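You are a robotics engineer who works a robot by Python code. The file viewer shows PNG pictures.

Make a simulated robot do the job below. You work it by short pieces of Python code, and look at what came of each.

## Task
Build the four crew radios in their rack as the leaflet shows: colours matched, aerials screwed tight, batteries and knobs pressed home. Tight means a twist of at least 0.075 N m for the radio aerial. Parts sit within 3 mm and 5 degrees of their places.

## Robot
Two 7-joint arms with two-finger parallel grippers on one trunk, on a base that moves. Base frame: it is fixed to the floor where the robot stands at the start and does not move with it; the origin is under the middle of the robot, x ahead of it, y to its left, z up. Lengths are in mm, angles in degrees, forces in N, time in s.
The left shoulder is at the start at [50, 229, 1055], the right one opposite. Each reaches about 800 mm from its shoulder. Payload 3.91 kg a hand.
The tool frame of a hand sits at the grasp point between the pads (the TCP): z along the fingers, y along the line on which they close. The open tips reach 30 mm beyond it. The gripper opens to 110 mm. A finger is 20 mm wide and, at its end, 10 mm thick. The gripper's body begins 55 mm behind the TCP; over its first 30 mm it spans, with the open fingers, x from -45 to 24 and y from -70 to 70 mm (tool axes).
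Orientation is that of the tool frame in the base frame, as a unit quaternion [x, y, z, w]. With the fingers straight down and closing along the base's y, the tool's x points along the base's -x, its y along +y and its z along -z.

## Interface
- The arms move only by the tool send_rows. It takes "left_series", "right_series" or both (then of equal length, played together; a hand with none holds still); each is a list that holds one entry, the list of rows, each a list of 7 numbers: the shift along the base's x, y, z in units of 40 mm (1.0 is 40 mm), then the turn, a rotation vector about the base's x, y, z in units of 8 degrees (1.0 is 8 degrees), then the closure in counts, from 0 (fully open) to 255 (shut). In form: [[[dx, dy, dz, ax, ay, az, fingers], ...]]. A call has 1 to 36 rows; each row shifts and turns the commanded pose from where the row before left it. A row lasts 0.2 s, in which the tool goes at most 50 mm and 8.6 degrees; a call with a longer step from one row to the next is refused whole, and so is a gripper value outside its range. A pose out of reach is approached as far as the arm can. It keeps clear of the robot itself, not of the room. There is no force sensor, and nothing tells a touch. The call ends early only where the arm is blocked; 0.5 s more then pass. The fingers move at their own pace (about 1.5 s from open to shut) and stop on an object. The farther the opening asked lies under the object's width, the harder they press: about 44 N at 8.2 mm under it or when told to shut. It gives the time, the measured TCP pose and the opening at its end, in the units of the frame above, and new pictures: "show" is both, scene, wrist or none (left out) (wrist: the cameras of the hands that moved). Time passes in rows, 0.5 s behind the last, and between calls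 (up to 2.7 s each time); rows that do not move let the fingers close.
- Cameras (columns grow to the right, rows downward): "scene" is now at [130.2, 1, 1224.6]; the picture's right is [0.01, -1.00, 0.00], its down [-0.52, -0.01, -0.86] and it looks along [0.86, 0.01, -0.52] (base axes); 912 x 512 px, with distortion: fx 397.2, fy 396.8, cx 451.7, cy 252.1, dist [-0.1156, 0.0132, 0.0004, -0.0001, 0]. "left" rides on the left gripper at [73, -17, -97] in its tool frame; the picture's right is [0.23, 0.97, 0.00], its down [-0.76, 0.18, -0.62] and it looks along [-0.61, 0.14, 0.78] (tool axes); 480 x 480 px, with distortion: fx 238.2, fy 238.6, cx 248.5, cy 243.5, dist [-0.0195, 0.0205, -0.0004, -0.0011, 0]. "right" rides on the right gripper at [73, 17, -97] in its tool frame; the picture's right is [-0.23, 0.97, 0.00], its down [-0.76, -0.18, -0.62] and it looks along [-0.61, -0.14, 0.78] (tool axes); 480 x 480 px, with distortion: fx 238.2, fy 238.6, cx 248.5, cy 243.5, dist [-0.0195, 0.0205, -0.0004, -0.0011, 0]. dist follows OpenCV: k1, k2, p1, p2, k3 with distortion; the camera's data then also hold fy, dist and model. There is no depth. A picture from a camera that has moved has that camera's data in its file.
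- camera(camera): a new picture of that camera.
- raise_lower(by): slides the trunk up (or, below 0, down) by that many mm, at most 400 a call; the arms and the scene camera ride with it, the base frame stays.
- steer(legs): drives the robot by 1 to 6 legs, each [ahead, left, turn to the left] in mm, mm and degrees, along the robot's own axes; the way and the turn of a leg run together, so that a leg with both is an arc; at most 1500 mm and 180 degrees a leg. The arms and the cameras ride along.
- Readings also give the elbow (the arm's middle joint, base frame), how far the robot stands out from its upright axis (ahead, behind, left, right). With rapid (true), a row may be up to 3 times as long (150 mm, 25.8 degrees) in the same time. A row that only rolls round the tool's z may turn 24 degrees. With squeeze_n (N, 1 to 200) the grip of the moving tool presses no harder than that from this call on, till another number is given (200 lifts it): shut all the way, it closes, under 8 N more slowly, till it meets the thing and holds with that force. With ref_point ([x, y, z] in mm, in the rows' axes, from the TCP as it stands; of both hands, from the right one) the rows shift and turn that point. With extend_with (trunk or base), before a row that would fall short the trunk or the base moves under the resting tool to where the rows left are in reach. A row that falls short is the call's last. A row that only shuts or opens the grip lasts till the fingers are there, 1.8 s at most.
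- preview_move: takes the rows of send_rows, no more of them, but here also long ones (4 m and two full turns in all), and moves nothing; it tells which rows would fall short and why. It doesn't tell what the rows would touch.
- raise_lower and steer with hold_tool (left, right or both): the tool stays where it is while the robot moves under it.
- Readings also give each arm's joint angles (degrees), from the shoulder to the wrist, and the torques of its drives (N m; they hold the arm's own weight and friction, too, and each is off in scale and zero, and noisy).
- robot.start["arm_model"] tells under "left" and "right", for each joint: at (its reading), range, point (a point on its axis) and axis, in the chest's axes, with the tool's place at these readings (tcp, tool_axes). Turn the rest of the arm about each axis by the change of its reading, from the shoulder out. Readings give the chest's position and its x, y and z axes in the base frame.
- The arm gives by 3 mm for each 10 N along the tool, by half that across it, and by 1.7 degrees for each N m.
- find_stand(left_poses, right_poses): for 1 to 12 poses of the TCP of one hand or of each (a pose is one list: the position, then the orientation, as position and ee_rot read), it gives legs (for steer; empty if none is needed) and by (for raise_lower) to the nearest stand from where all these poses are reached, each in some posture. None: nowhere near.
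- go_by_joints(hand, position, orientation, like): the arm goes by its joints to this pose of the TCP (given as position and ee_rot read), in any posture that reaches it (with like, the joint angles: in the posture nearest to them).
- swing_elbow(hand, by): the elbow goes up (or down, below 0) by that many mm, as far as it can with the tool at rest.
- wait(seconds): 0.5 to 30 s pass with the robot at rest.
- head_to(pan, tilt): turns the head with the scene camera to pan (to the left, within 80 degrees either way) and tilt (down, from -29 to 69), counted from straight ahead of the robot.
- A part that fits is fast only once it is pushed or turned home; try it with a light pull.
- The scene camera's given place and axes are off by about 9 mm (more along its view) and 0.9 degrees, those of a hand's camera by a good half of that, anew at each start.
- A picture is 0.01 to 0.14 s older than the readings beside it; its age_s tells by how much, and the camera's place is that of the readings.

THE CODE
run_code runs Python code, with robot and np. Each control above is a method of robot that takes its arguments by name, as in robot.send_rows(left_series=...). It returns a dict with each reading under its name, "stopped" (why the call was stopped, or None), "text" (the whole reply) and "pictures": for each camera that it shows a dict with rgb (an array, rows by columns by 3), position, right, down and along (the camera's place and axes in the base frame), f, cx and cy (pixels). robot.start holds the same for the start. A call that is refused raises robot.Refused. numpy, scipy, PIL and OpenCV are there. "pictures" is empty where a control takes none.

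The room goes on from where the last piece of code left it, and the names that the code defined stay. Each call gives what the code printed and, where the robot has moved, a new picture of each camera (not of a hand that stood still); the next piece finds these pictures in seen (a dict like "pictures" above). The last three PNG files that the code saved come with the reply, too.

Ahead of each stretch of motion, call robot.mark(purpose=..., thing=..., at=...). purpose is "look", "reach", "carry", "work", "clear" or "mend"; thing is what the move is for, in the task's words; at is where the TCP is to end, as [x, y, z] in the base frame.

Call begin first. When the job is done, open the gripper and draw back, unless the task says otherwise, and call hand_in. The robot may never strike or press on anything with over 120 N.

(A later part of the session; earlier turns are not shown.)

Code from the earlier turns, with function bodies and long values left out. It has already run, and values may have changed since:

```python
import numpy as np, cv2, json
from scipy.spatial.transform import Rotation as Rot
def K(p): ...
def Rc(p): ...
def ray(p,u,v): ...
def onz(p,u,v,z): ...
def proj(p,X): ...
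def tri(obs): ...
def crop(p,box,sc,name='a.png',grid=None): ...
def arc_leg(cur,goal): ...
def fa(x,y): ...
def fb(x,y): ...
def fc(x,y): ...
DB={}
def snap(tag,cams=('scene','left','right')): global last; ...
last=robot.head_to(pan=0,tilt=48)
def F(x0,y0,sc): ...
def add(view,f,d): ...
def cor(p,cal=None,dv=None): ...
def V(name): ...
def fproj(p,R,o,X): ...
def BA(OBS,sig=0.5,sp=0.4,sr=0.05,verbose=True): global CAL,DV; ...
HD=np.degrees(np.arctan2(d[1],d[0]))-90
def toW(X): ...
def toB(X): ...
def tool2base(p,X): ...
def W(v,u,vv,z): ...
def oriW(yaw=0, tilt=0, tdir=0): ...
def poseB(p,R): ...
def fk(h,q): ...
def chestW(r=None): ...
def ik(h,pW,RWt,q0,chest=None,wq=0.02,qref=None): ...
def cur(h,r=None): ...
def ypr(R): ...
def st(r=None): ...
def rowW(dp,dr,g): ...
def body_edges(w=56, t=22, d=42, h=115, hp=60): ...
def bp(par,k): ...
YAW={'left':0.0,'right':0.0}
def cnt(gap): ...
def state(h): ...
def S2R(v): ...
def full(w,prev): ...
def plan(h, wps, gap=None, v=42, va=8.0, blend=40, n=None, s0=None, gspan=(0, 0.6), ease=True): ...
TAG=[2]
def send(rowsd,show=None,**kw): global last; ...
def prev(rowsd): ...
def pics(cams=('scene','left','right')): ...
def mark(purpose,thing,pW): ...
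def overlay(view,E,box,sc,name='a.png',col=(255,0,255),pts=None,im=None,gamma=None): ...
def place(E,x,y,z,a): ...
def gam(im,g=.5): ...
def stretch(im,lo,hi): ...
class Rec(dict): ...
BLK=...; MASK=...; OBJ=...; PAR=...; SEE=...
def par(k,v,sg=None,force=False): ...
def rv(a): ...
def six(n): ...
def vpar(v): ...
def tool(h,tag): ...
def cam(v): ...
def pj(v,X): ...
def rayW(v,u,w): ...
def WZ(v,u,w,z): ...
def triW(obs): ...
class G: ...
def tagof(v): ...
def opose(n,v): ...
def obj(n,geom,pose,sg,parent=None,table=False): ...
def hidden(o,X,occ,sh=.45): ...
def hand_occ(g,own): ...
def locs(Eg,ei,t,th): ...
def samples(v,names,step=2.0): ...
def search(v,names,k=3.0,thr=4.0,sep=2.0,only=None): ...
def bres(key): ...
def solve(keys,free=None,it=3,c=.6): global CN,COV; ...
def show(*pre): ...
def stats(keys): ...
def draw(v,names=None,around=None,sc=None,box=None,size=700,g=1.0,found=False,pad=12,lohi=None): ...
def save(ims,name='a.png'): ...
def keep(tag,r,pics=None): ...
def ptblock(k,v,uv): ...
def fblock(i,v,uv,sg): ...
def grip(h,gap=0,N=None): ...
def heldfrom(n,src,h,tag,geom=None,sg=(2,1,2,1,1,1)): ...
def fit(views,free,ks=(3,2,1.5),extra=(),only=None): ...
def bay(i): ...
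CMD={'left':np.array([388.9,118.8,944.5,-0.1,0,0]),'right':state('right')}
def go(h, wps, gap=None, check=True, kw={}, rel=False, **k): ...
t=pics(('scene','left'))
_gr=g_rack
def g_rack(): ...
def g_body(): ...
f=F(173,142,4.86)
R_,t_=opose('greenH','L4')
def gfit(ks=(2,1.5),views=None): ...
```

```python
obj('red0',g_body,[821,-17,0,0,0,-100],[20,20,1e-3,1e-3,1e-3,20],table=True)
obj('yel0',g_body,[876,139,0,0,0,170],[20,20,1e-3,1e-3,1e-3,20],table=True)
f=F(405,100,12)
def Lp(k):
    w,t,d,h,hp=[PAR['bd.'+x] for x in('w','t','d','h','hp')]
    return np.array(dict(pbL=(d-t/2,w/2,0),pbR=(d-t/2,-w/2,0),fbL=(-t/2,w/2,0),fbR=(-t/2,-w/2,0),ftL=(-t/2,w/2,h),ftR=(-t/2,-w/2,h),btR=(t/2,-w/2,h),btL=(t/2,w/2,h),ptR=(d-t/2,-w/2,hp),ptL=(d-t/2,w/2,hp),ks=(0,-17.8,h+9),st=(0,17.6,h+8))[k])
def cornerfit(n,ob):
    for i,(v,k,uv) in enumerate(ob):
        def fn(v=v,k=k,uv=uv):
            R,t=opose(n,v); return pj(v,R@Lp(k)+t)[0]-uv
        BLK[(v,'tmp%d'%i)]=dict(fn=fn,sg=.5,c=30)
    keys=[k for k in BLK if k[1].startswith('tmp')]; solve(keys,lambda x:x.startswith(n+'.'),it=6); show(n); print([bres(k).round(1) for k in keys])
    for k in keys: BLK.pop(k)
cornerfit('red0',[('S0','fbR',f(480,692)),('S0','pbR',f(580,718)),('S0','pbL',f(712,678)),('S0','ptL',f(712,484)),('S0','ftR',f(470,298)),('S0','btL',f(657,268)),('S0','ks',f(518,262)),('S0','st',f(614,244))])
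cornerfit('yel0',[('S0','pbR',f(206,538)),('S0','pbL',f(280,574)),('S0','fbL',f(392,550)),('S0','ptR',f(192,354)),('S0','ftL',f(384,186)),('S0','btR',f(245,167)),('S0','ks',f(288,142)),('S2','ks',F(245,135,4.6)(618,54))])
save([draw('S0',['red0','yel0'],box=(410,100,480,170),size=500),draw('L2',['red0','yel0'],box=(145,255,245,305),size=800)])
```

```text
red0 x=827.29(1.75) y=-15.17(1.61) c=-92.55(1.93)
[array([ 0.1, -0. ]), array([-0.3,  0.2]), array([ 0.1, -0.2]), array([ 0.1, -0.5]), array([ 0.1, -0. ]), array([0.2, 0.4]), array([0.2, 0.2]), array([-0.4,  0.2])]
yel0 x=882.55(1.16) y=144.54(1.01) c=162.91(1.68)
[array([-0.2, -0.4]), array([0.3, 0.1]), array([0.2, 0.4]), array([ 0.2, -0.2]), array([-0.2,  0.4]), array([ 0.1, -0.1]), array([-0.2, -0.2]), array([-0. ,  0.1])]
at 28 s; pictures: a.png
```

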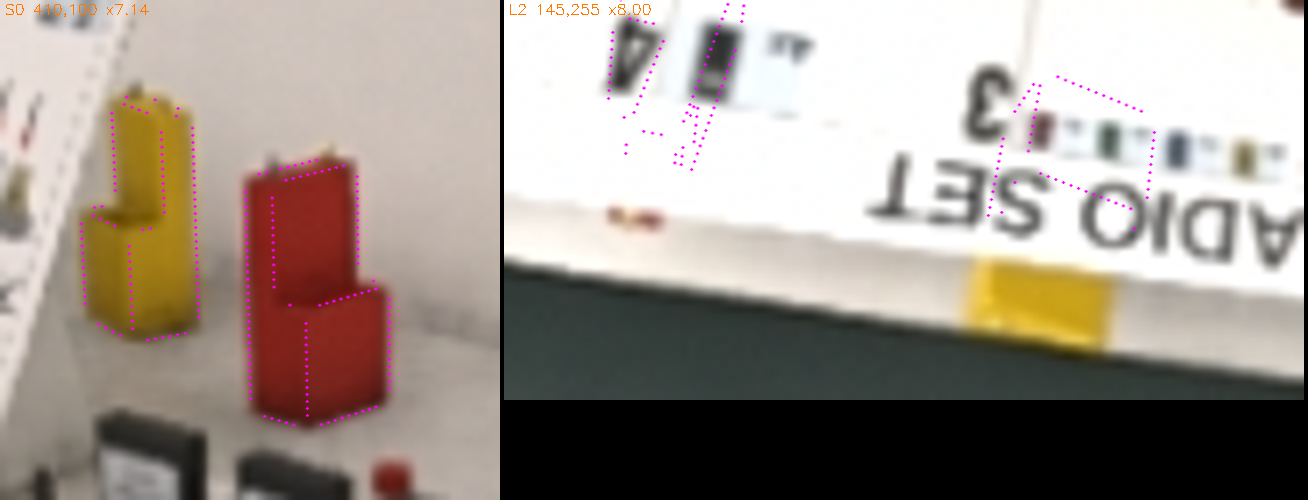

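```python
mark('clear','green radio body',[386,119,980])
send({'left':[rowW([0,0,3],[0,0,0],cnt(82)),rowW([0,0,0],[0,0,0],cnt(82))]}); CMD['left'][2]+=3
print(last['left_finger_gap'])
mark('reach','yellow radio body',[882,145,890])
go('left',[(386.2,119,1010,0),(470,160,1140,45),(600,210,1165,90)],blend=[45,70],gap=90)
t=pics(('scene','left'))
```

```text
81.7
left 16 rows; at [ 598.73  210.96 1164.7    89.81   -0.05   -0.11] err [-1.27  0.96 -0.3  -0.19 -0.05 -0.11] gap 89.7 q [101.8, 25.3, -98.1, 55.8, -79.5, 93.5, -60.3] tq [14.76, 0.6, 3.26, -0.43, -0.13, -0.23, -0.18]
pictures 7
at 32 s; pictures: scene, left
```

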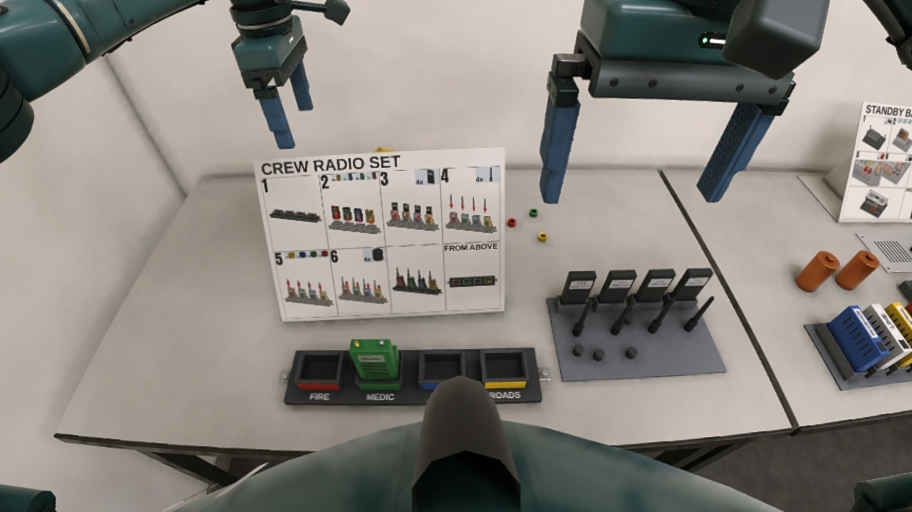

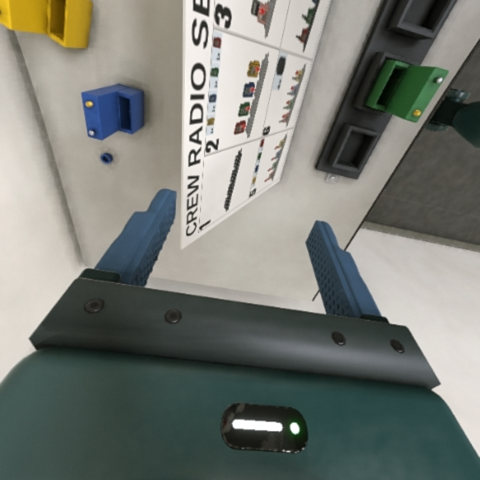

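```python
print('ring',WZ('L7',107,158,790),'blue top',WZ('L7',90,117,898),'wall',WZ('L7',84,262,782),WZ('L7',20,60,782),WZ('L7',50,160,782))
a=crop(DB['L7'],(0,0,180,180),5,None); b=crop(DB['L7'],(195,0,305,180),5,None)
save([a,b])
```

```text
ring [858.01 354.05 790.  ] blue top [818.45 247.69 898.  ] wall [966.22 682.21 782.  ] [971.95 225.91 782.  ] [975.97 389.31 782.  ]
at 32 s; pictures: a.png
```

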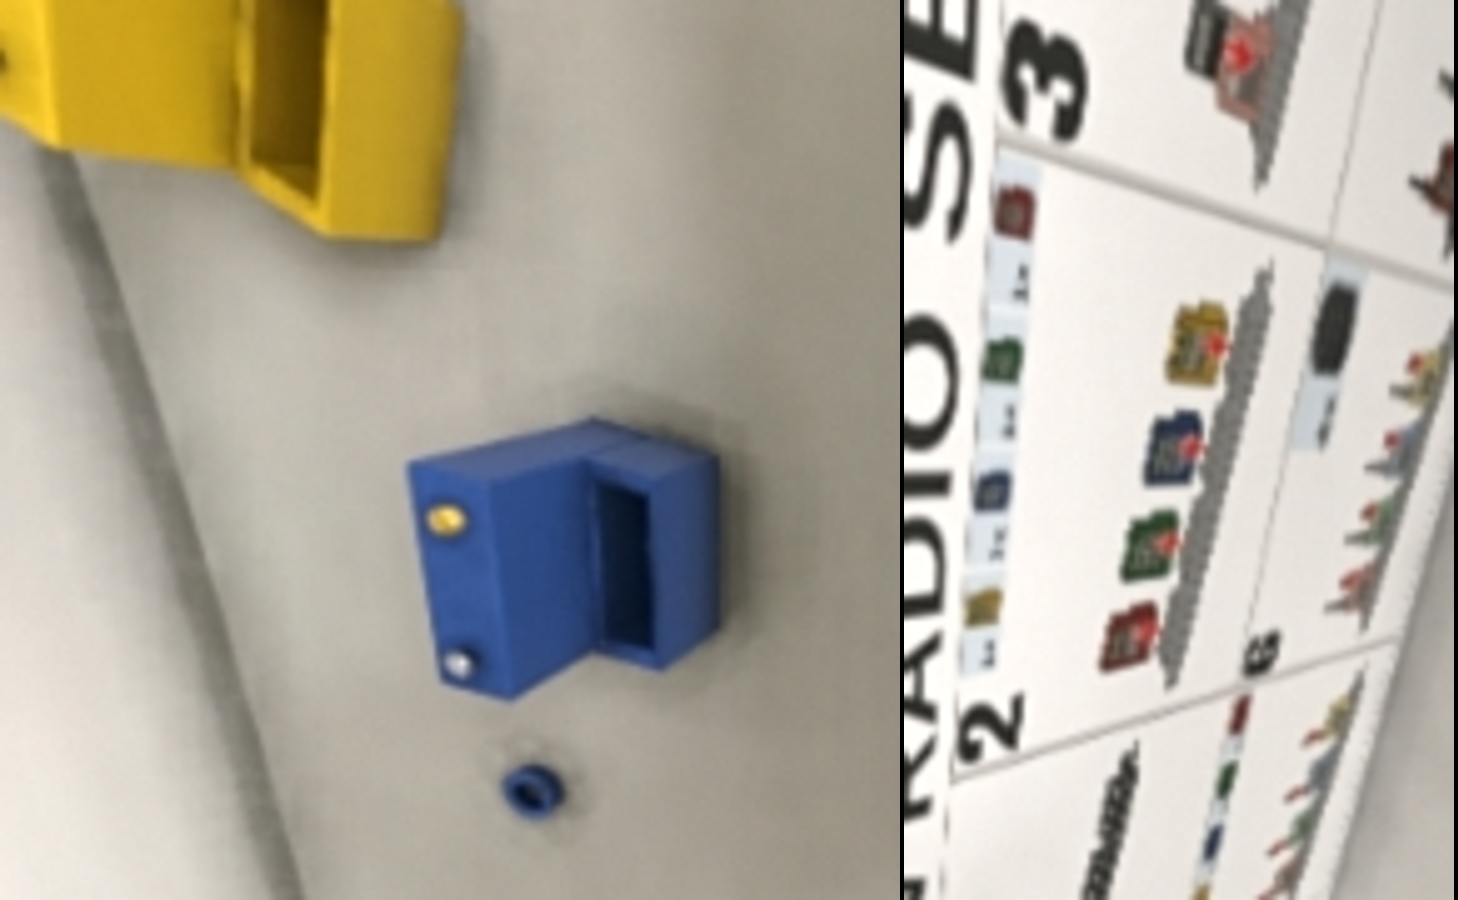

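```python
src=open('eng.py').read()
src=src.replace("    return A[:,:3]+A[:,3:]*np.c_[np.cos(th),np.sin(th),0*th]","    return A[:,:3]+A[:,3:]*(th if th.ndim==2 else np.c_[np.cos(th),np.sin(th),0*th])")
src=src.replace("    def __init__(s): s.E=[]; s.k=[]; s.occ=[]","""    def __init__(s): s.E=[]; s.k=[]; s.occ=[]; s.nn={}
    def redge(s,a,b,n1,n2,r):
        o=[r*(n1[i]+n2[i]) for i in range(3)]; s.nn[len(s.E)]=(n1,n2)
        s.E.append((a[0]-o[0],a[1]-o[1],a[2]-o[2],r,b[0]-o[0],b[1]-o[1],b[2]-o[2],r)); s.k.append(0)
    def rbox(s,x0,x1,y0,y1,z0,z1,r,bot=True):
        X=((x0,(-1,0,0)),(x1,(1,0,0))); Y=((y0,(0,-1,0)),(y1,(0,1,0))); Z=((z0,(0,0,-1)),(z1,(0,0,1)))[0 if bot else 1:]
        for x,nx in X:
            for y,ny in Y: s.redge((x,y,z0+r),(x,y,z1-r),nx,ny,r)
            for z,nz in Z: s.redge((x,y0+r,z),(x,y1-r,z),nx,nz,r)
        for y,ny in Y:
            for z,nz in Z: s.redge((x0+r,y,z),(x1-r,y,z),ny,nz,r)
        q=max(r,0)*.32; s.occ.append(('b',x0+q,x1-q,y0+q,y1-q,z0+q,z1-q))""")
src=src.replace("ei=[];tt=[];th=[];grp=[]","ei=[];tt=[];th=[];grp=[];WV={}")
src=src.replace("            if k==0:\n","""            if k==0:
                if i in g.nn:
                    n1,n2=np.array(g.nn[i],float); dd=e_[:3]-ol
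                    if (n1@dd+e_[3])*(n2@dd+e_[3])>0: continue
                    w=np.cross(e_[4:7]-e_[:3],dd); w/=np.linalg.norm(w); WV[i]=w*np.sign(w@(n1+n2))
""")
src=src.replace("        X=locs(Eg,ei,tt,th)@R.T+t; X2=locs(Eg,ei,tt+np.where(kk==1,0,1e-3),th+np.where(kk==1,1e-3,0))@R.T+t",
"""        t2=th+np.where(kk==1,1e-3,0); th=np.c_[np.cos(th),np.sin(th),0*th]; t2=np.c_[np.cos(t2),np.sin(t2),0*t2]
        for i,w in WV.items(): th[ei==i]=w; t2[ei==i]=w
        X=locs(Eg,ei,tt,th)@R.T+t; X2=locs(Eg,ei,tt+np.where(kk==1,0,1e-3),t2)@R.T+t""")
src=src.replace("class Rec(dict):\n    log=None\n    def __getitem__(s,k):\n        if s.log is not None: s.log.add(k)\n        return dict.__getitem__(s,k)\n","")
open('eng.py','w').write(src); exec(src)
par('bd.r',1.5,.7); par('bd.rp',.3,.3); par('bd.pw',24.5,2,True); par('bd.p0',13,2,True); par('bd.p1',28,2,True); par('bd.wp',57.5,2)
PAR['bd.t']=20; PAR['bd.d']=41; PAR['bd.w']=58
def g_body():
    P=lambda k:PAR['bd.'+k]; g=G(); w,t,d,h,hp,wp=P('w')/2,P('t')/2,P('d'),P('h'),P('hp'),P('wp')/2
    g.rbox(-t,t,-w,w,0,h,P('r'),bot=False); g.occ.append(('b',0,d-t,-wp,wp,0,hp))
    for y in(-wp,wp): g.seg((d-t,y,3),(d-t,y,hp)); g.seg((t,y,hp),(d-t,y,hp))
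    g.seg((d-t,-wp,hp),(d-t,wp,hp)); g.rect(P('p0'),P('p1'),-P('pw'),P('pw'),hp); g.rect(-t,d-t,-w,w,0.3)
    g.cyl(0,P('ay'),h,h+P('ah'),P('ar'),bot=False,top=False); g.cyl(0,P('ky'),h,h+P('kh'),P('kr'),bot=False,top=False)
    g.rectx(-t-.1,-P('ly'),P('ly'),P('l0'),P('l1'))
    return g
for n_ in('green0','greenH','greenH4','red0','yel0'): OBJ[n_]['geom']=g_body
obj('blue0',g_body,[815,248,0,0,0,172],[20,20,1e-3,1e-3,1e-3,20],table=True)
f=F(0,0,5)
cornerfit('blue0',[('L7','ftL',f(405,463)),('L7','ftR',f(441,684)),('L7','btR',f(513,701)),('L7','ptR',f(661,671)),('L7','pbL',f(717,455)),('L7','pbR',f(722,628)),('L7','fbL',f(594,417))])
cornerfit('yel0',[('L7','btR',f(55,148)),('L7','ptR',f(325,239)),('L7','pbR',f(440,241)),('S2','ks',F(245,135,4.6)(618,54))])
def bay(i):
    R,t=opose('rack','S4'); y=dict(red=1.5,green=.5,blue=-.5,yellow=-1.5)[i]*PAR['rk.pitch']
    return R@[PAR['rk.bx']-(PAR['bd.d']-PAR['bd.t'])/2,y,13.8]+t
obj('green',g_body,[*bay('green'),0,0,0],[1,1,1,.3,.3,1])
SEE['L7']=['rack','green','blue0','yel0']; SEE['S7']=['rack','green']; MASK['S7']=MASK['S4']; SEE['S0']=['red0','yel0']
for k in [k for k in BLK if 'fn' not in BLK[k]]: BLK.pop(k)
gfit((3,2,1.5)); show('rack','rk','bd','green','blue0','yel0','red0','greenH'); stats([k for k in BLK if k[1]!='rack'])
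save([draw('L7',around=['blue0'],size=450),draw('L7',around=['green'],size=450),draw('L6',around=['greenH'],size=450)])
```

```text
blue0 x=815.91(0.29) y=247.58(0.30) c=178.28(0.48)
[array([-0.3, -0.9]), array([-0.1,  0.4]), array([0.1, 0.7]), array([-0. ,  0.4]), array([ 0.5, -0.3]), array([0. , 0.4]), array([-0.1, -0.3])]
yel0 x=883.56(1.09) y=144.38(0.38) c=157.70(1.69)
[array([0.3, 0.1]), array([-0.4, -0.3]), array([0.1, 0.4]), array([ 0.4, -0.5])]
calS x=-0.38(0.53) y=2.25(0.71) z=2.65(0.91) a=-0.39(0.05) b=0.02(0.05) c=1.10(0.05) f=-0.20(0.11)
calL x=1.88(0.24) y=-3.89(0.40) z=-12.17(0.59) a=-0.37(0.05) b=0.03(0.04) c=-0.22(0.05) f=-0.21(0.09)
calR x=1.27(0.31) y=3.14(0.47) z=1.84(0.76) a=-0.39(0.08) b=-0.15(0.07) c=0.12(0.06) f=-0.01(0.13)
biasS =-0.24(0.03)
biasL =0.02(0.03)
biasR =-0.16(0.05)
ZT =782.32(0.62)
fing x=9.55(0.18) z=29.55(0.56) g=0.53(0.21)
rack x=390.85(0.27) y=68.51(0.21) c=0.04(0.06)
rk px=48.41(0.07) py=209.02(0.16) pz=11.74(0.30) bx=3.60(0.07) ox=29.04(0.03) oy=36.91(0.04) bz=42.31(0.30) ix=21.87(0.03) iy=29.65(0.03) ch=2.57(0.05) pitch=99.75(0.08) ly=32.13(0.05) lz0=17.04(0.33) lz1=41.48(0.32) fz=12.89(0.32)
bd w=57.87(0.15) t=20.29(0.22) d=41.35(0.17) h=115.64(0.28) hp=57.44(0.25) ay=17.67(0.08) ky=-17.67(0.10) ah=7.99(3.00) kh=9.00(3.00) ar=2.92(0.04) kr=2.25(0.06) pw=23.49(0.14) p0=13.97(0.18) p1=28.70(0.23) ly=19.26(0.07) l0=83.90(0.35) l1=104.80(0.36) r=1.87(0.30) rp=0.30 wp=57.52(0.19)
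green x=385.08(0.47) y=118.38(0.33) z=795.39(0.62) a=-0.16(0.16) b=0.52(0.23) c=-0.45(0.34)
blue0 x=815.93(0.46) y=247.53(0.52) c=178.22(0.31)
yel0 x=885.88(0.54) y=145.10(0.58) c=160.74(0.33)
red0 x=825.87(1.57) y=-17.29(1.52) c=-90.62(1.21)
greenH x=-0.06(0.29) y=0.05(0.21) z=-106.95(0.62) a=0.22(0.09) b=-0.40(0.14) c=0.57(0.22)
S1/green0:77,0.14 S2/green0:85,0.14 S3/green0:81,0.14 L2/green0:30,0.18 L3/green0:173,0.26 L4/greenH4:226,0.24 S4/greenH4:63,0.24 L5/greenH:122,0.45 S5/greenH:10,0.28 L6/greenH:171,0.28 S6/greenH:2,0.74 L7/green:86,0.45 L7/blue0:113,0.19 L7/yel0:101,0.26 S7/green:65,0.34 S0/red0:40,0.22 S0/yel0:39,0.38
at 32 s; pictures: a.png
```

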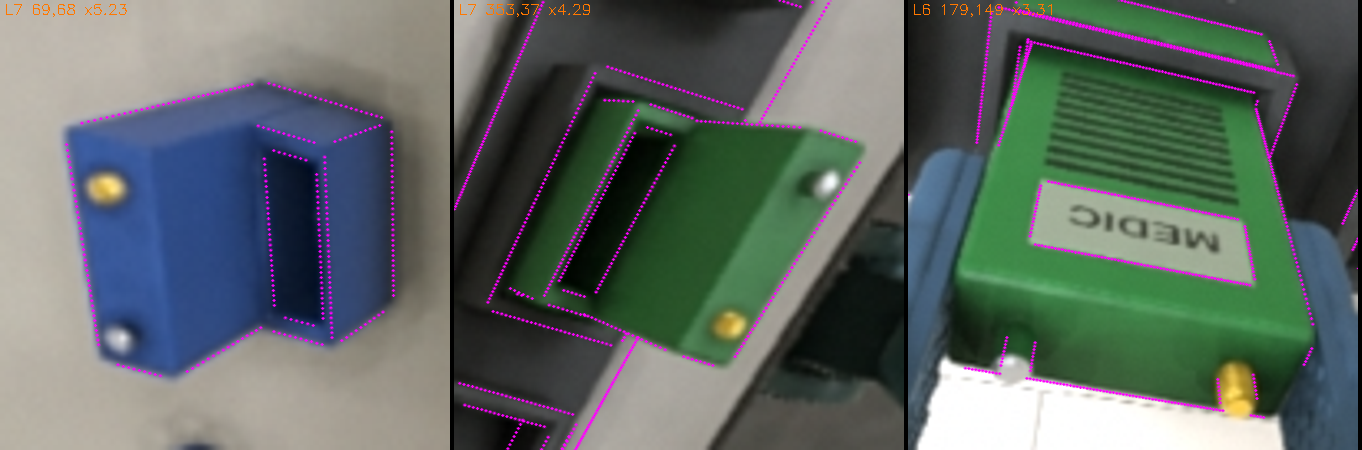

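```python
def baseW(r=None):
    b=(r or last)['robot x, y, heading']; p=toW([b[0],b[1],0]); return np.array([p[0],p[1],b[2]-HD])
def drive(goal,hold=None):
    global last
    e0={h:CMD[h]-state(h) for h in CMD}; b0=baseW()
    leg=arc_leg(tuple(b0),goal); kw={'hold_tool':hold} if hold else {}
    last=robot.steer(legs=[leg],**kw); b1=baseW()
    for h in CMD:
        if hold not in(h,'both'): YAW[h]+=b1[2]-b0[2]
        CMD[h]=state(h)
    print('leg',np.round(leg,1),'base',b1); st()
for nm,p_,R_ in(('yel',[886,145,890],oriW(160.7,20,-19.3)),('blue',[816,247.5,890],oriW(178,0,0)),('ybay',[384,-81,904],oriW(0,20,180)),('bbay',[384,19,904],oriW(0)),('red',[826,-17,890],oriW(179,20,0))):
    q,e_,pts=ik('left',p_,R_,[70,80,-100,70,-80,70,-20 if p_[0]>500 else -90],chest=(np.array([75,140,1275]),-65)); print(nm,q.round(),round(e_,1),'elbow',pts[3].round(),'wrist',pts[5].round())
mark('reach','yellow radio body',[886,145,890])
drive((75,140,-65),hold='left')
```

```text
yel [  60.   82. -104.   54.  -71.   34.   15.] 0.0 elbow [ 601.  273. 1240.] wrist [ 825.  166. 1069.]
blue [  61.   91. -110.   59.  -59.   50.   19.] 0.0 elbow [ 588.  316. 1263.] wrist [ 816.  247. 1080.]
ybay [ 66.  58. -99. 114. -97.  58. -61.] 0.0 elbow [ 602.  151. 1198.] wrist [ 449.  -81. 1083.]
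bbay [  57.   66. -101.  137. -131.   73.  -37.] 0.0 elbow [ 603.  200. 1192.] wrist [ 384.   19. 1094.]
red [  67.   67.  -98.   62. -106.   51.   70.] 0.0 elbow [ 609.  195. 1218.] wrist [ 761.  -17. 1069.]
leg [-12.4 167.3 -65.1] base [ 21.04  85.31 -36.37]
left [ 598.58  212.73 1165.3 ] yaw,tilt,dir [ 89.81   0.32 -68.58] gap 89.7 q [112.3, 81.3, -99.7, 102.5, -83.9, 101.0, -32.5] tq [6.29, -4.63, 3.72, -0.26, -0.14, -0.21, -0.19] elb [ 426.  451. 1298.]
right [ 208.04 -209.35 1264.5 ] yaw,tilt,dir [-36.     0.11  93.52] gap 110.0 q [97.7, 35.8, -61.0, 118.5, -66.7, 115.5, -90.4] tq [10.87, -0.15, 4.9, -2.15, 0.03, 0.03, -0.08] elb [  35. -414. 1316.]
chest (array([  19.43,   87.92, 1272.5 ]), np.float64(-36.365351243364316)) t 40.2 stopped stopped in leg 1: the robot was blocked (the scanner: something stands in the base's way); the commanded pose is now the measured one {'stopped in leg 1': "the robot was blocked (the scanner: something stands in the base's way); the commanded pose is now the measured one"}
at 40 s; pictures: scene, right
```

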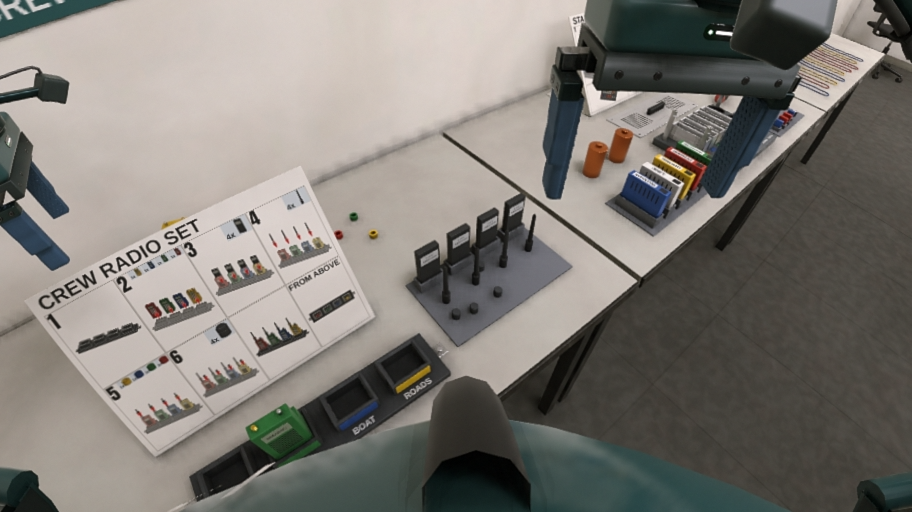

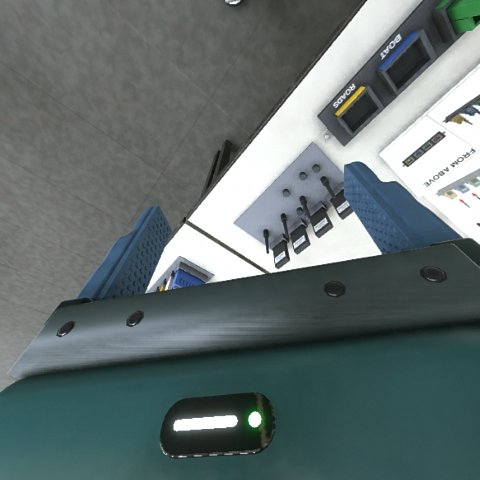

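```python
t=pics()
a=gam(crop(DB[f'L{t}'],(340,0,480,260),3.2,None),.5); b=gam(crop(DB['L7'],(340,0,480,260),3.2,None),.5)
save([a,b],'a.png')
save([gam(crop(DB['L3'],(330,270,480,440),4,None),.5),gam(crop(DB['S0'],(230,180,620,512),2,None),.45)],'b.png')
print(last['text'])
```

```text
pictures 8
time: 40.2
left_position: [1495.5, 327.1, 1165.3]
left_ee_rot: [-0.397, 0.918, -0.002, -0.002]
left_finger_gap: 89.7
left_joint angles: [112.3, 81.3, -99.7, 102.5, -83.9, 101.0, -32.5]
left_joint torques: [6.29, -4.63, 3.72, -0.26, -0.14, -0.21, -0.19]
left_elbow: [1531.5, 618.8, 1297.9]
right_position: [922.0, 285.1, 1264.5]
right_ee_rot: [0.636, 0.771, 0.001, 0.0]
right_finger_gap: 110.0
right_joint angles: [97.7, 35.8, -61.0, 118.5, -66.7, 115.5, -90.4]
right_joint torques: [10.87, -0.15, 4.9, -2.15, 0.03, 0.03, -0.08]
right_elbow: [655.9, 254.0, 1315.8]
trunk travel left (down, up): [-493.0, 10.0]
robot x, y, heading: [986.4, 628.1, -79.4]
stands out: [477.0, 295.0, 591.0, 465.0]
chest position: [987.0, 631.1, 1272.5]
chest axes: [[0.1881, -0.9821, 0.0], [0.9821, 0.1881, 0.0], [0.0, 0.0, 1.0]]
head pan, tilt: [-0.1, 48.1]
stopped in leg 1: the robot was blocked (the scanner: something stands in the base's way); the commanded pose is now the measured one
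at 40 s; pictures: a.png, b.png
```

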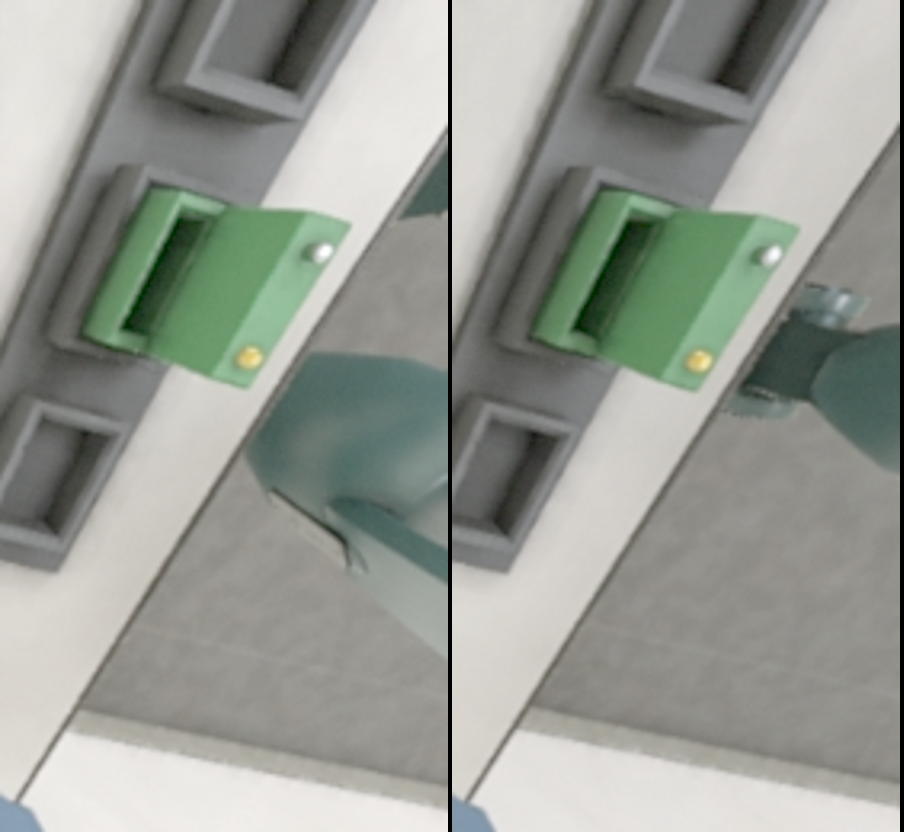

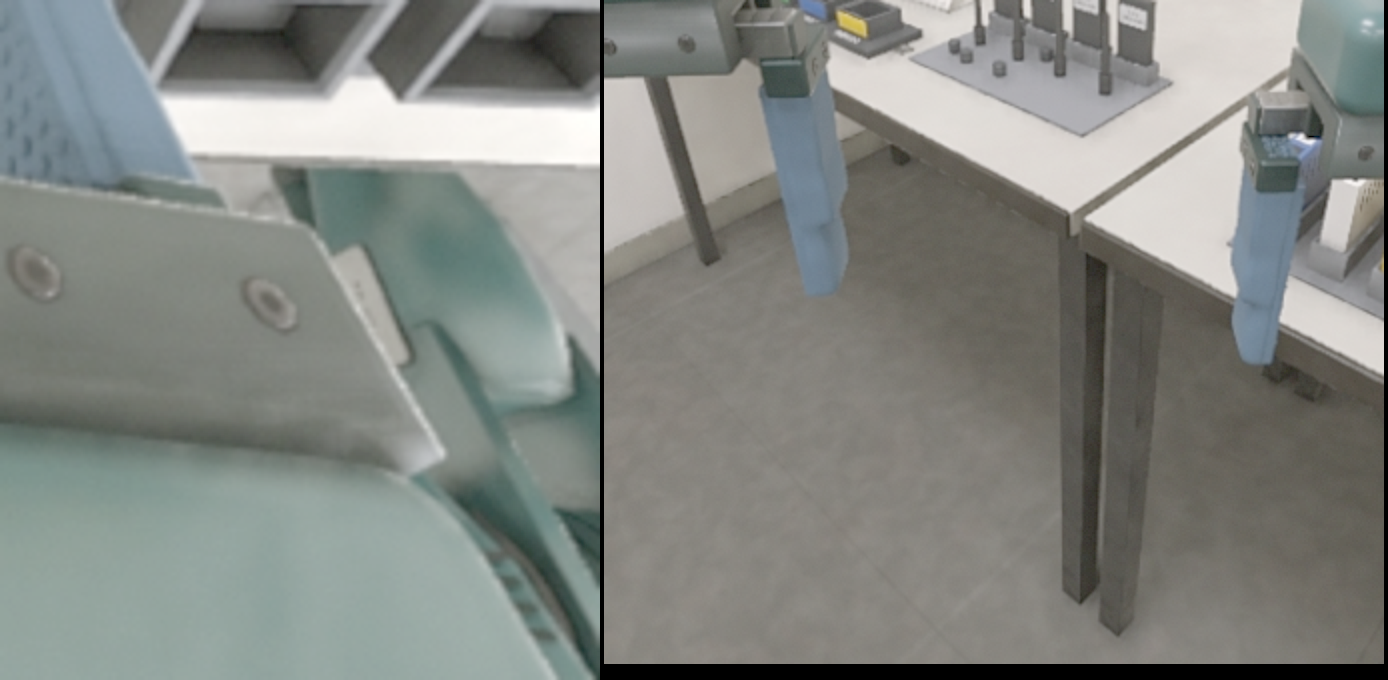

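```python
def bW(v):
    b=DB[v]['base']; p=toW([b[0],b[1],0]); return p,Rot.from_euler('z',b[2]-HD,degrees=True)
def triR(obs):
    A=np.zeros((3,3));b=np.zeros(3);L=[]
    for v,u,w in obs:
        o,d=rayW(v,u,w); p,R=bW(v); o=R.inv().apply(o-p); d=R.inv().apply(d); M=np.eye(3)-np.outer(d,d);A+=M;b+=M@o;L.append((M,o))
    X=np.linalg.solve(A,b); return X,[np.linalg.norm(M@(X-o)).round(1) for M,o in L]
f8=F(340,0,3.2); f3=F(330,270,4)
print(triR([('L8',*f8(275,493)),('L3',*f3(362,245))]),triR([('L8',*f8(345,545)),('L3',*f3(412,360))]),triR([('L8',*f8(330,500)),('L3',*f3(428,322))]))
print('wheel',WZ('L7',*f8(800-452,350),90))
save([gam(crop(DB['L4'],(380,300,480,440),4,None),.5),gam(crop(DB['L8'],(380,40,480,240),3.5,None),.6),gam(crop(DB['R1'],(170,0,290,60),4,None),.5)],'a.png')
for nm,hd in(('a',-36),):
    rr=robot.find_stand(left_poses=[poseB([886,145,890],oriW(160.7,20,-19.3)),poseB([816,247.5,890],oriW(178,0,0))]); print(rr['text'])
    rr=robot.find_stand(left_poses=[poseB([886,145,890],oriW(160.7,0,-19.3))]); print(rr['text'])
    rr=robot.find_stand(left_poses=[poseB([886,145,890],oriW(160.7,35,-19.3))]); print(rr['text'])
```

```text
(array([249.01, 208.44, 876.19]), [np.float64(86.0), np.float64(86.0)]) (array([235.88, 205.56, 917.  ]), [np.float64(87.1), np.float64(87.1)]) (array([249.89, 201.2 , 905.88]), [np.float64(85.0), np.float64(85.0)])
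wheel [-274.53  117.85   90.  ]
legs: [[-75.0, 150.0, 0.0], [0.0, 0.0, -30.0]]
by: -200.0
legs: None
by: None
legs: [[75.0, 0.0, 0.0], [0.0, 0.0, -30.0]]
by: -400.0
at 40 s; pictures: scene, a.png
```

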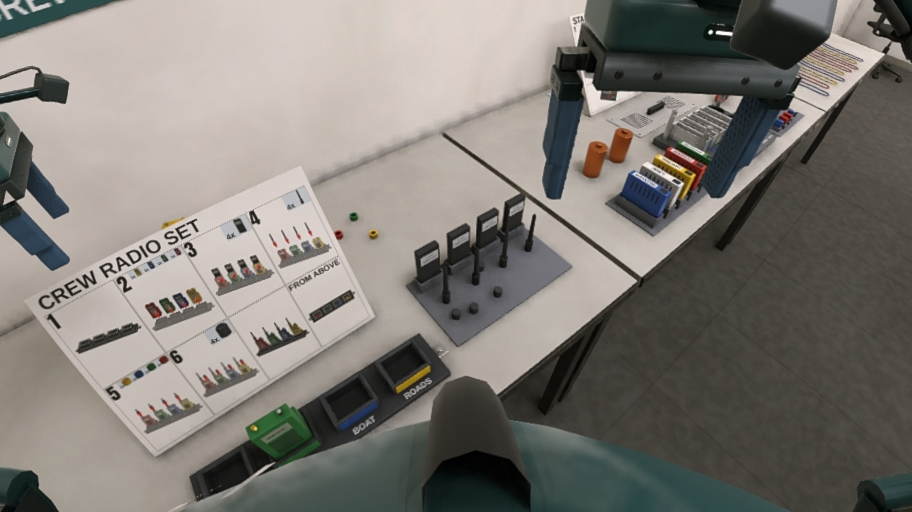

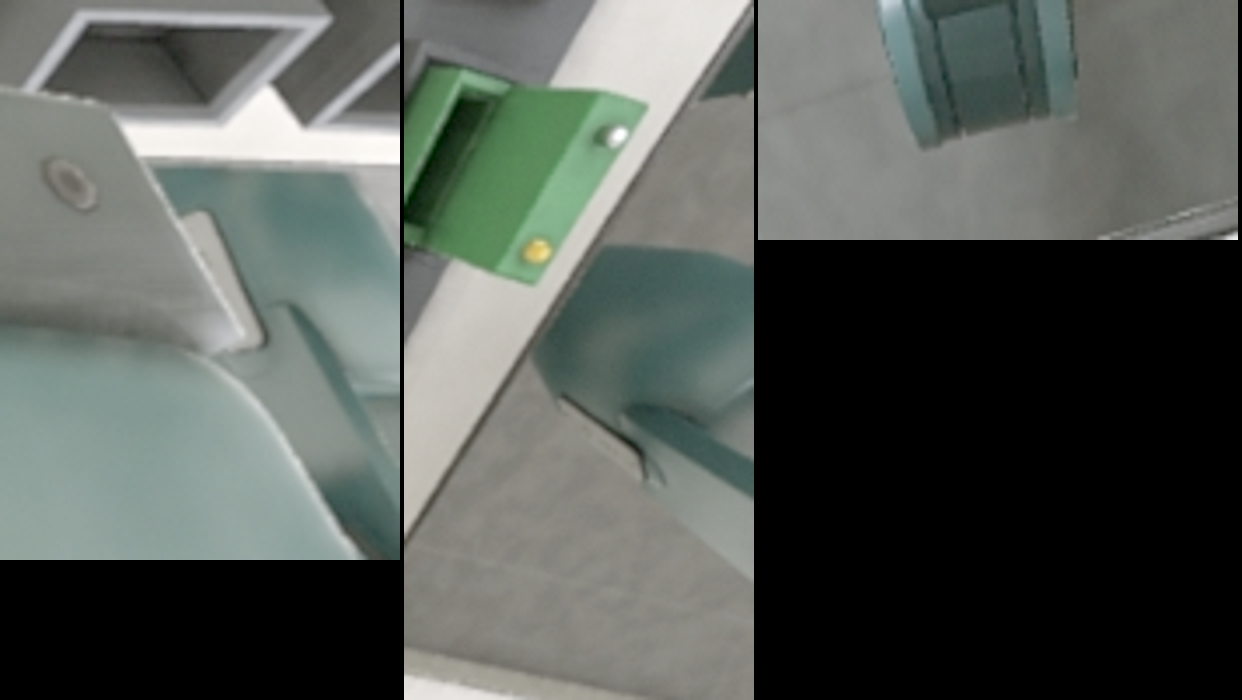

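```python
for v,uv in(('L8',f8(275,493)),('L8',f8(345,545)),('L3',f3(362,245)),('L3',f3(412,360)),('L7',f8(348,350)),('R1',(225,15)),('R2',(232,1))):
    o,d=rayW(v,*uv); p,R=bW(v); o=R.inv().apply(o-p); d=R.inv().apply(d); print(v,o.round(),[(o+d*(z-o[2])/d[2]).round() for z in(900,700,500,300,100)])
def stand(**k):
    rr=robot.find_stand(**k)
    if rr['legs'] is None: return None
    b=baseW()
    for l in rr['legs']:
        b=np.r_[b[:2]+Rot.from_euler('z',b[2],degrees=True).apply([l[0],l[1],0])[:2],b[2]+l[2]]
    return b.round(),rr['by']
for x in(780,820,850,870,886,900):
    print(x,[stand(left_poses=[poseB([x,145,z],oriW(160.7,tl,-19.3))]) for tl,z in((0,890),(0,1100),(20,890))])
```

```text
L8 [ 452.  389. 1269.] [array([185., 261., 900.]), array([ 41., 192., 700.]), array([-104.,  122.,  500.]), array([-248.,   53.,  300.]), array([-393.,  -16.,  100.])]
L8 [ 452.  389. 1269.] [array([136., 242., 900.]), array([-36., 163., 700.]), array([-207.,   83.,  500.]), array([-379.,    3.,  300.]), array([-550.,  -76.,  100.])]
L3 [ 640.  437. 1052.] [array([392., 225., 900.]), array([ 67., -54., 700.]), array([-259., -334.,  500.]), array([-585., -613.,  300.]), array([-910., -892.,  100.])]
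L3 [ 640.  437. 1052.] [array([323., 172., 900.]), array([ -95., -176.,  700.]), array([-512., -523.,  500.]), array([-930., -871.,  300.]), array([-1347., -1219.,   100.])]
L7 [ 618.  126. 1268.] [array([339., 123., 900.]), array([188., 122., 700.]), array([ 36., 121., 500.]), array([-115.,  120.,  300.]), array([-267.,  119.,  100.])]
R1 [ 256. -114. 1144.] [array([ 232., -127.,  900.]), array([ 213., -137.,  700.]), array([ 193., -147.,  500.]), array([ 173., -157.,  300.]), array([ 153., -168.,  100.])]
R2 [ 256. -115. 1363.] [array([ 199., -125.,  900.]), array([ 174., -129.,  700.]), array([ 150., -134.,  500.]), array([ 125., -138.,  300.]), array([ 101., -142.,  100.])]
780 [(array([ 66., 146., -96.]), -200.0), (array([  5., 190., -66.]), 0.0), (array([ 21.,  85., -51.]), -200.0)]
820 [(array([ 66., 146., -96.]), -200.0), None, (array([ 21.,  85., -66.]), -200.0)]
850 [(array([ 66., 146., -96.]), -200.0), None, (array([ 66., 146., -96.]), -200.0)]
870 [(array([110., 206., -96.]), -400.0), None, (array([ 81.,  41., -66.]), -400.0)]
886 [None, None, (array([ 81.,  41., -66.]), -400.0)]
900 [None, None, (array([ 81.,  41., -66.]), -400.0)]
at 40 s; pictures: scene
```

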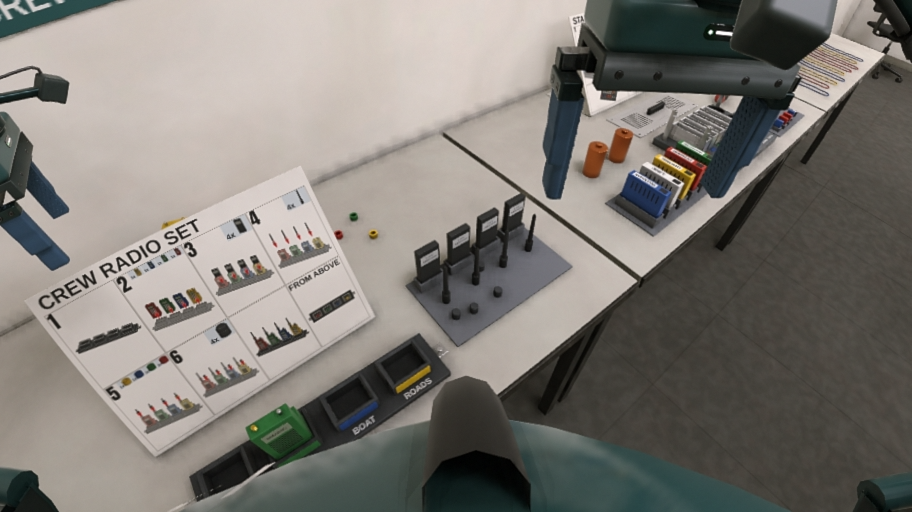

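```python
def drive(goals,hold=None):
    global last
    b0=baseW(); legs=[]; b=tuple(b0)
    for g_ in goals: legs.append(arc_leg(b,g_)); b=g_
    kw={'hold_tool':hold} if hold else {}
    last=robot.steer(legs=legs,**kw); b1=baseW()
    for h in CMD:
        if hold not in(h,'both'): YAW[h]+=b1[2]-b0[2]
        CMD[h]=state(h)
    print('legs',np.round(legs,1),'base',b1); st()
mark('reach','blue radio body',[816,248,895])
drive([(3,88,-42),(4,90,-68)],hold='left')
```

```text
legs [[-15.7  -9.3  -5.6]
 [ -1.1   2.  -26. ]] base [  0.81  91.6  -66.97]
left [ 595.48  221.33 1164.6 ] yaw,tilt,dir [ 90.58   0.41 -56.88] gap 89.7 q [105.8, 130.5, -78.1, 110.0, -91.8, 115.6, -44.4] tq [-4.02, -3.57, 3.23, 0.29, -0.03, -0.19, -0.18] elb [ 390.  399. 1225.]
right [  11.81 -260.   1264.2 ] yaw,tilt,dir [-66.76   0.     0.  ] gap 110.0 q [97.8, 35.8, -60.9, 118.4, -66.5, 115.6, -90.4] tq [10.9, -0.33, 5.14, -2.44, 0.03, 0.05, -0.04] elb [-244. -347. 1318.]
chest (array([   2.47,   92.74, 1271.8 ]), np.float64(-66.96535124336431)) t 45.5 stopped None {}
at 46 s; pictures: scene, right, left
```

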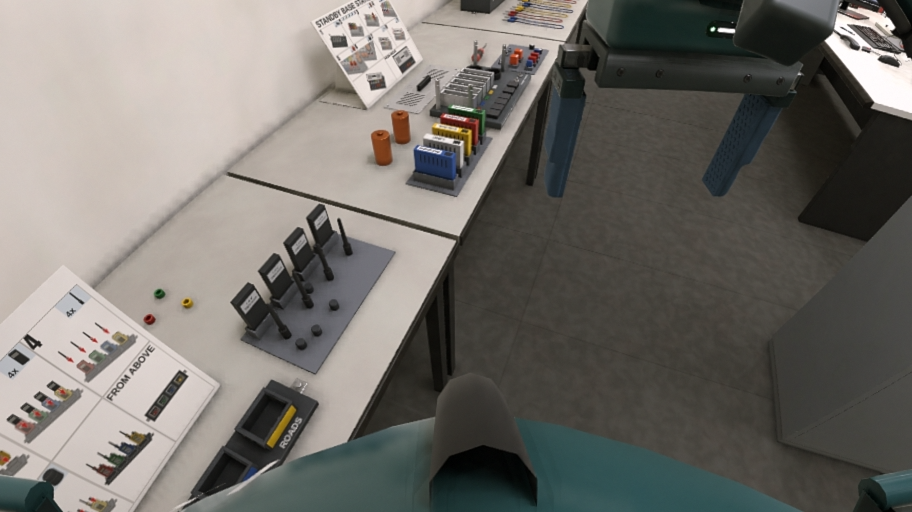

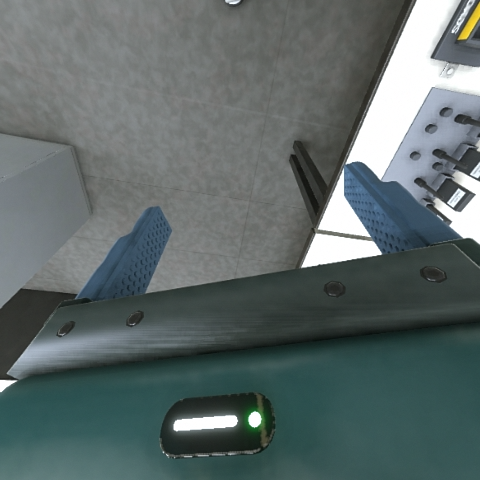

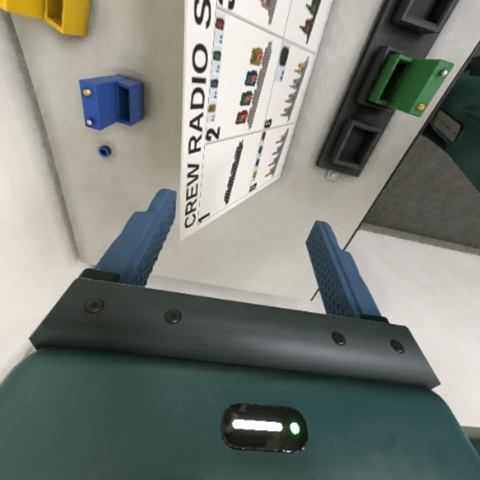

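```python
keep(9,last,{k:seen[k] for k in('scene','left','right')}); TAG[0]=9
LA,LB=np.array([668.3,-91.5,1046]),np.array([652.2,326.5,1046])
def clear_leaf(pts):
    e_=np.linspace(LA,LB,60); out=[]
    for a,b in((1,3),(3,5)):
        s_=np.linspace(pts[a],pts[b],40); out.append(np.linalg.norm(s_[:,None]-e_[None],axis=2).min())
    return np.round(out)
def armpts(h):
    cp,ch=chestW(); return Rot.from_euler('z',ch,degrees=True).apply(fk(h,last[h+'_joint angles'])[2])+cp
def sim(h,Q,every=3):
    q=np.array(last[h+'_joint angles'])
    for i in list(range(1,len(Q),every))+[len(Q)-1]:
        q,e_,pts=ik(h,Q[i][:3],S2R(Q[i]),q); print(Q[i].round(),q.round(),round(e_,1),'elb',pts[3].round(),clear_leaf(pts))
def T(t,az): return (t*np.cos(np.radians(az)),t*np.sin(np.radians(az)))
last=robot.head_to(pan=62,tilt=45)
wp=[(745,243,1135,160,*T(12,-2)),(808,247.7,962,178.2,*T(15,-1.8))]
rows,Q=plan('left',wp,s0=CMD['left'],blend=70); sim('left',Q)
go('left',wp,blend=70,v=35,gap=86)
st(); print(clear_leaf(armpts('left')))
t=pics(('scene','left'))
```

```text
[ 601.  222. 1164.   93.    1.   -0.] [106. 130. -79. 109. -92. 115. -42.] 0.0 elb [ 391.  399. 1225.] [325. 290.]
[ 645.  229. 1155.  114.    4.   -0.] [106. 127. -81. 102. -98. 110. -28.] 0.0 elb [ 406.  390. 1227.] [312. 275.]
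[ 694.  236. 1144.  136.    8.   -0.] [ 107.  123.  -84.   93. -103.  104.  -11.] 0.0 elb [ 423.  378. 1228.] [297. 257.]
[ 747.  243. 1109.  159.   12.   -0.] [ 110.  120.  -92.   82. -108.   94.    6.] 0.0 elb [ 441.  362. 1224.] [279. 227.]
[ 794.  247. 1002.  174.   14.   -0.] [ 119.  115. -115.   66. -106.   73.   16.] 0.0 elb [ 460.  338. 1208.] [251. 147.]
[808. 248. 962. 178.  15.  -0.] [ 126.  112. -128.   58. -103.   66.   18.] 0.0 elb [ 472.  321. 1201.] [238. 118.]
left 16 rows; at [809.71 248.01 961.8  178.44  15.08  -0.56] err [ 1.71  0.31 -0.2   0.24  0.09 -0.09] gap 86.7 q [100.6, 106.4, -122.1, 57.8, -85.3, 55.4, 18.2] tq [-0.32, -3.13, 2.96, -0.91, -0.24, -0.49, -0.21]
left [809.71 248.01 961.8 ] yaw,tilt,dir [178.44  15.09  -2.12] gap 86.7 q [100.6, 106.4, -122.1, 57.8, -85.3, 55.4, 18.2] tq [-0.32, -3.13, 2.96, -0.91, -0.24, -0.49, -0.21] elb [ 485.  319. 1243.]
right [  11.88 -260.07 1264.3 ] yaw,tilt,dir [-66.76   0.     0.  ] gap 110.0 q [98.2, 35.7, -60.8, 118.1, -66.2, 115.8, -90.4] tq [10.55, -0.64, 4.79, -2.29, -0.02, 0.0, -0.07] elb [-241. -344. 1314.]
chest (array([   1.69,   92.42, 1268.6 ]), np.float64(-66.96535124336431)) t 50.8 stopped None {"left joints allow a turn about the tool's z of": [190.0, -150.0]}
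[261. 129.]
pictures 10
at 51 s; pictures: scene, left
```

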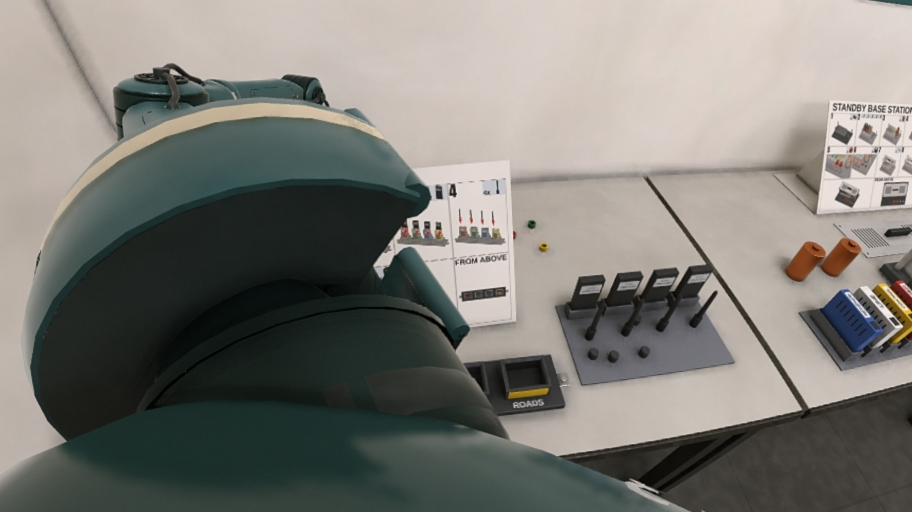

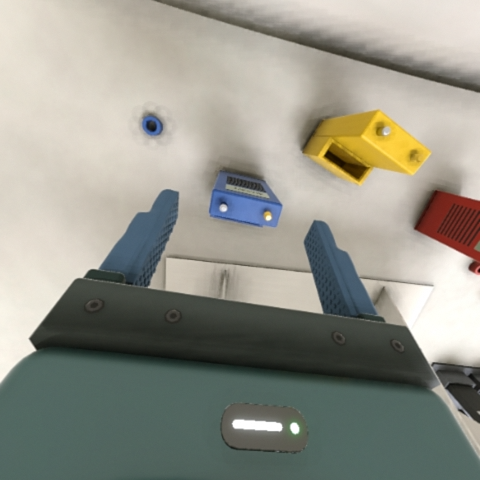

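```python
for k,v_ in dict(ro=7.5,ri=4.2,h=10).items(): par('rg.'+k,v_,2)
def g_ring():
    g=G(); g.cyl(0,0,0,PAR['rg.h'],PAR['rg.ro']); g.circ(0,0,PAR['rg.h'],PAR['rg.ri']); return g
print(triW([('L7',107,158),('L10',152,126)]))
obj('ringB',g_ring,[*triW([('L7',107,158),('L10',152,126)])[0][:2],0,0,0,0],[10,10,1e-3,1e-3,1e-3,1e-3],table=True)
SEE['L8']=SEE['L9']=SEE['L7']=['rack','green','blue0','yel0','ringB']; SEE['L10']=['blue0','yel0','red0','ringB']
gfit((5,3,2,1.5),['L7','L8','L9','L10']); show('bd','rg','blue0','yel0','red0','ringB','green','L8','L9','L10'); stats([k for k in BLK if k[0] in('L9','L10')])
save([draw('L10',box=(130,90,480,290),size=1200)])
```

```text
(array([858.52, 354.53, 787.62]), [array([-0.1, -0.2]), array([-0.3,  0. ])])
calS x=-0.69(0.52) y=1.52(0.68) z=2.21(0.87) a=-0.46(0.05) b=0.07(0.05) c=1.13(0.04) f=-0.23(0.11)
calL x=2.03(0.22) y=-3.92(0.36) z=-12.55(0.54) a=-0.35(0.04) b=-0.01(0.04) c=-0.19(0.04) f=-0.20(0.08)
calR x=1.29(0.31) y=3.30(0.46) z=1.35(0.74) a=-0.36(0.08) b=-0.20(0.07) c=0.16(0.06) f=-0.01(0.13)
biasS =-0.17(0.03)
biasL =0.02(0.02)
biasR =-0.15(0.05)
ZT =781.77(0.60)
fing x=9.57(0.19) z=29.59(0.53) g=0.63(0.20)
bd w=57.76(0.10) t=20.99(0.13) d=41.77(0.10) h=116.37(0.21) hp=57.71(0.18) ay=17.61(0.07) ky=-17.47(0.09) ah=8.03(3.00) kh=8.94(3.00) ar=2.89(0.04) kr=2.28(0.06) pw=23.69(0.08) p0=13.70(0.09) p1=28.69(0.10) ly=19.07(0.06) l0=85.49(0.24) l1=106.34(0.26) r=2.38(0.20) rp=0.30 wp=57.77(0.10)
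rg ro=8.40(0.16) ri=4.50(0.15) h=12.41(0.60)
blue0 x=814.54(0.29) y=246.88(0.32) c=177.91(0.14)
yel0 x=884.57(0.33) y=144.25(0.38) c=161.12(0.12)
red0 x=825.90(0.40) y=-17.95(0.48) c=-92.07(0.28)
ringB x=857.73(0.39) y=353.38(0.41)
green x=385.33(0.38) y=118.56(0.27) z=796.24(0.59) a=-0.06(0.12) b=-0.05(0.19) c=-0.02(0.24)
L8 x=0.32(0.30) y=-1.21(0.26) z=0.19(0.21) a=-0.11(0.04) b=-0.03(0.04) c=0.03(0.03)
L9 x=0.46(0.30) y=-0.03(0.26) z=-0.89(0.21) a=0.03(0.04) b=-0.09(0.04) c=0.06(0.03)
L10 x=-0.69(0.32) y=0.29(0.32) z=0.46(0.24) a=0.06(0.05) b=-0.00(0.05) c=-0.03(0.04)
L9/rack:472,0.33 L9/green:94,0.28 L9/blue0:118,0.16 L9/yel0:79,0.20 L9/ringB:14,0.31 L10/blue0:170,0.27 L10/yel0:206,0.27 L10/red0:100,0.27 L10/ringB:35,0.76
at 51 s; pictures: a.png
```

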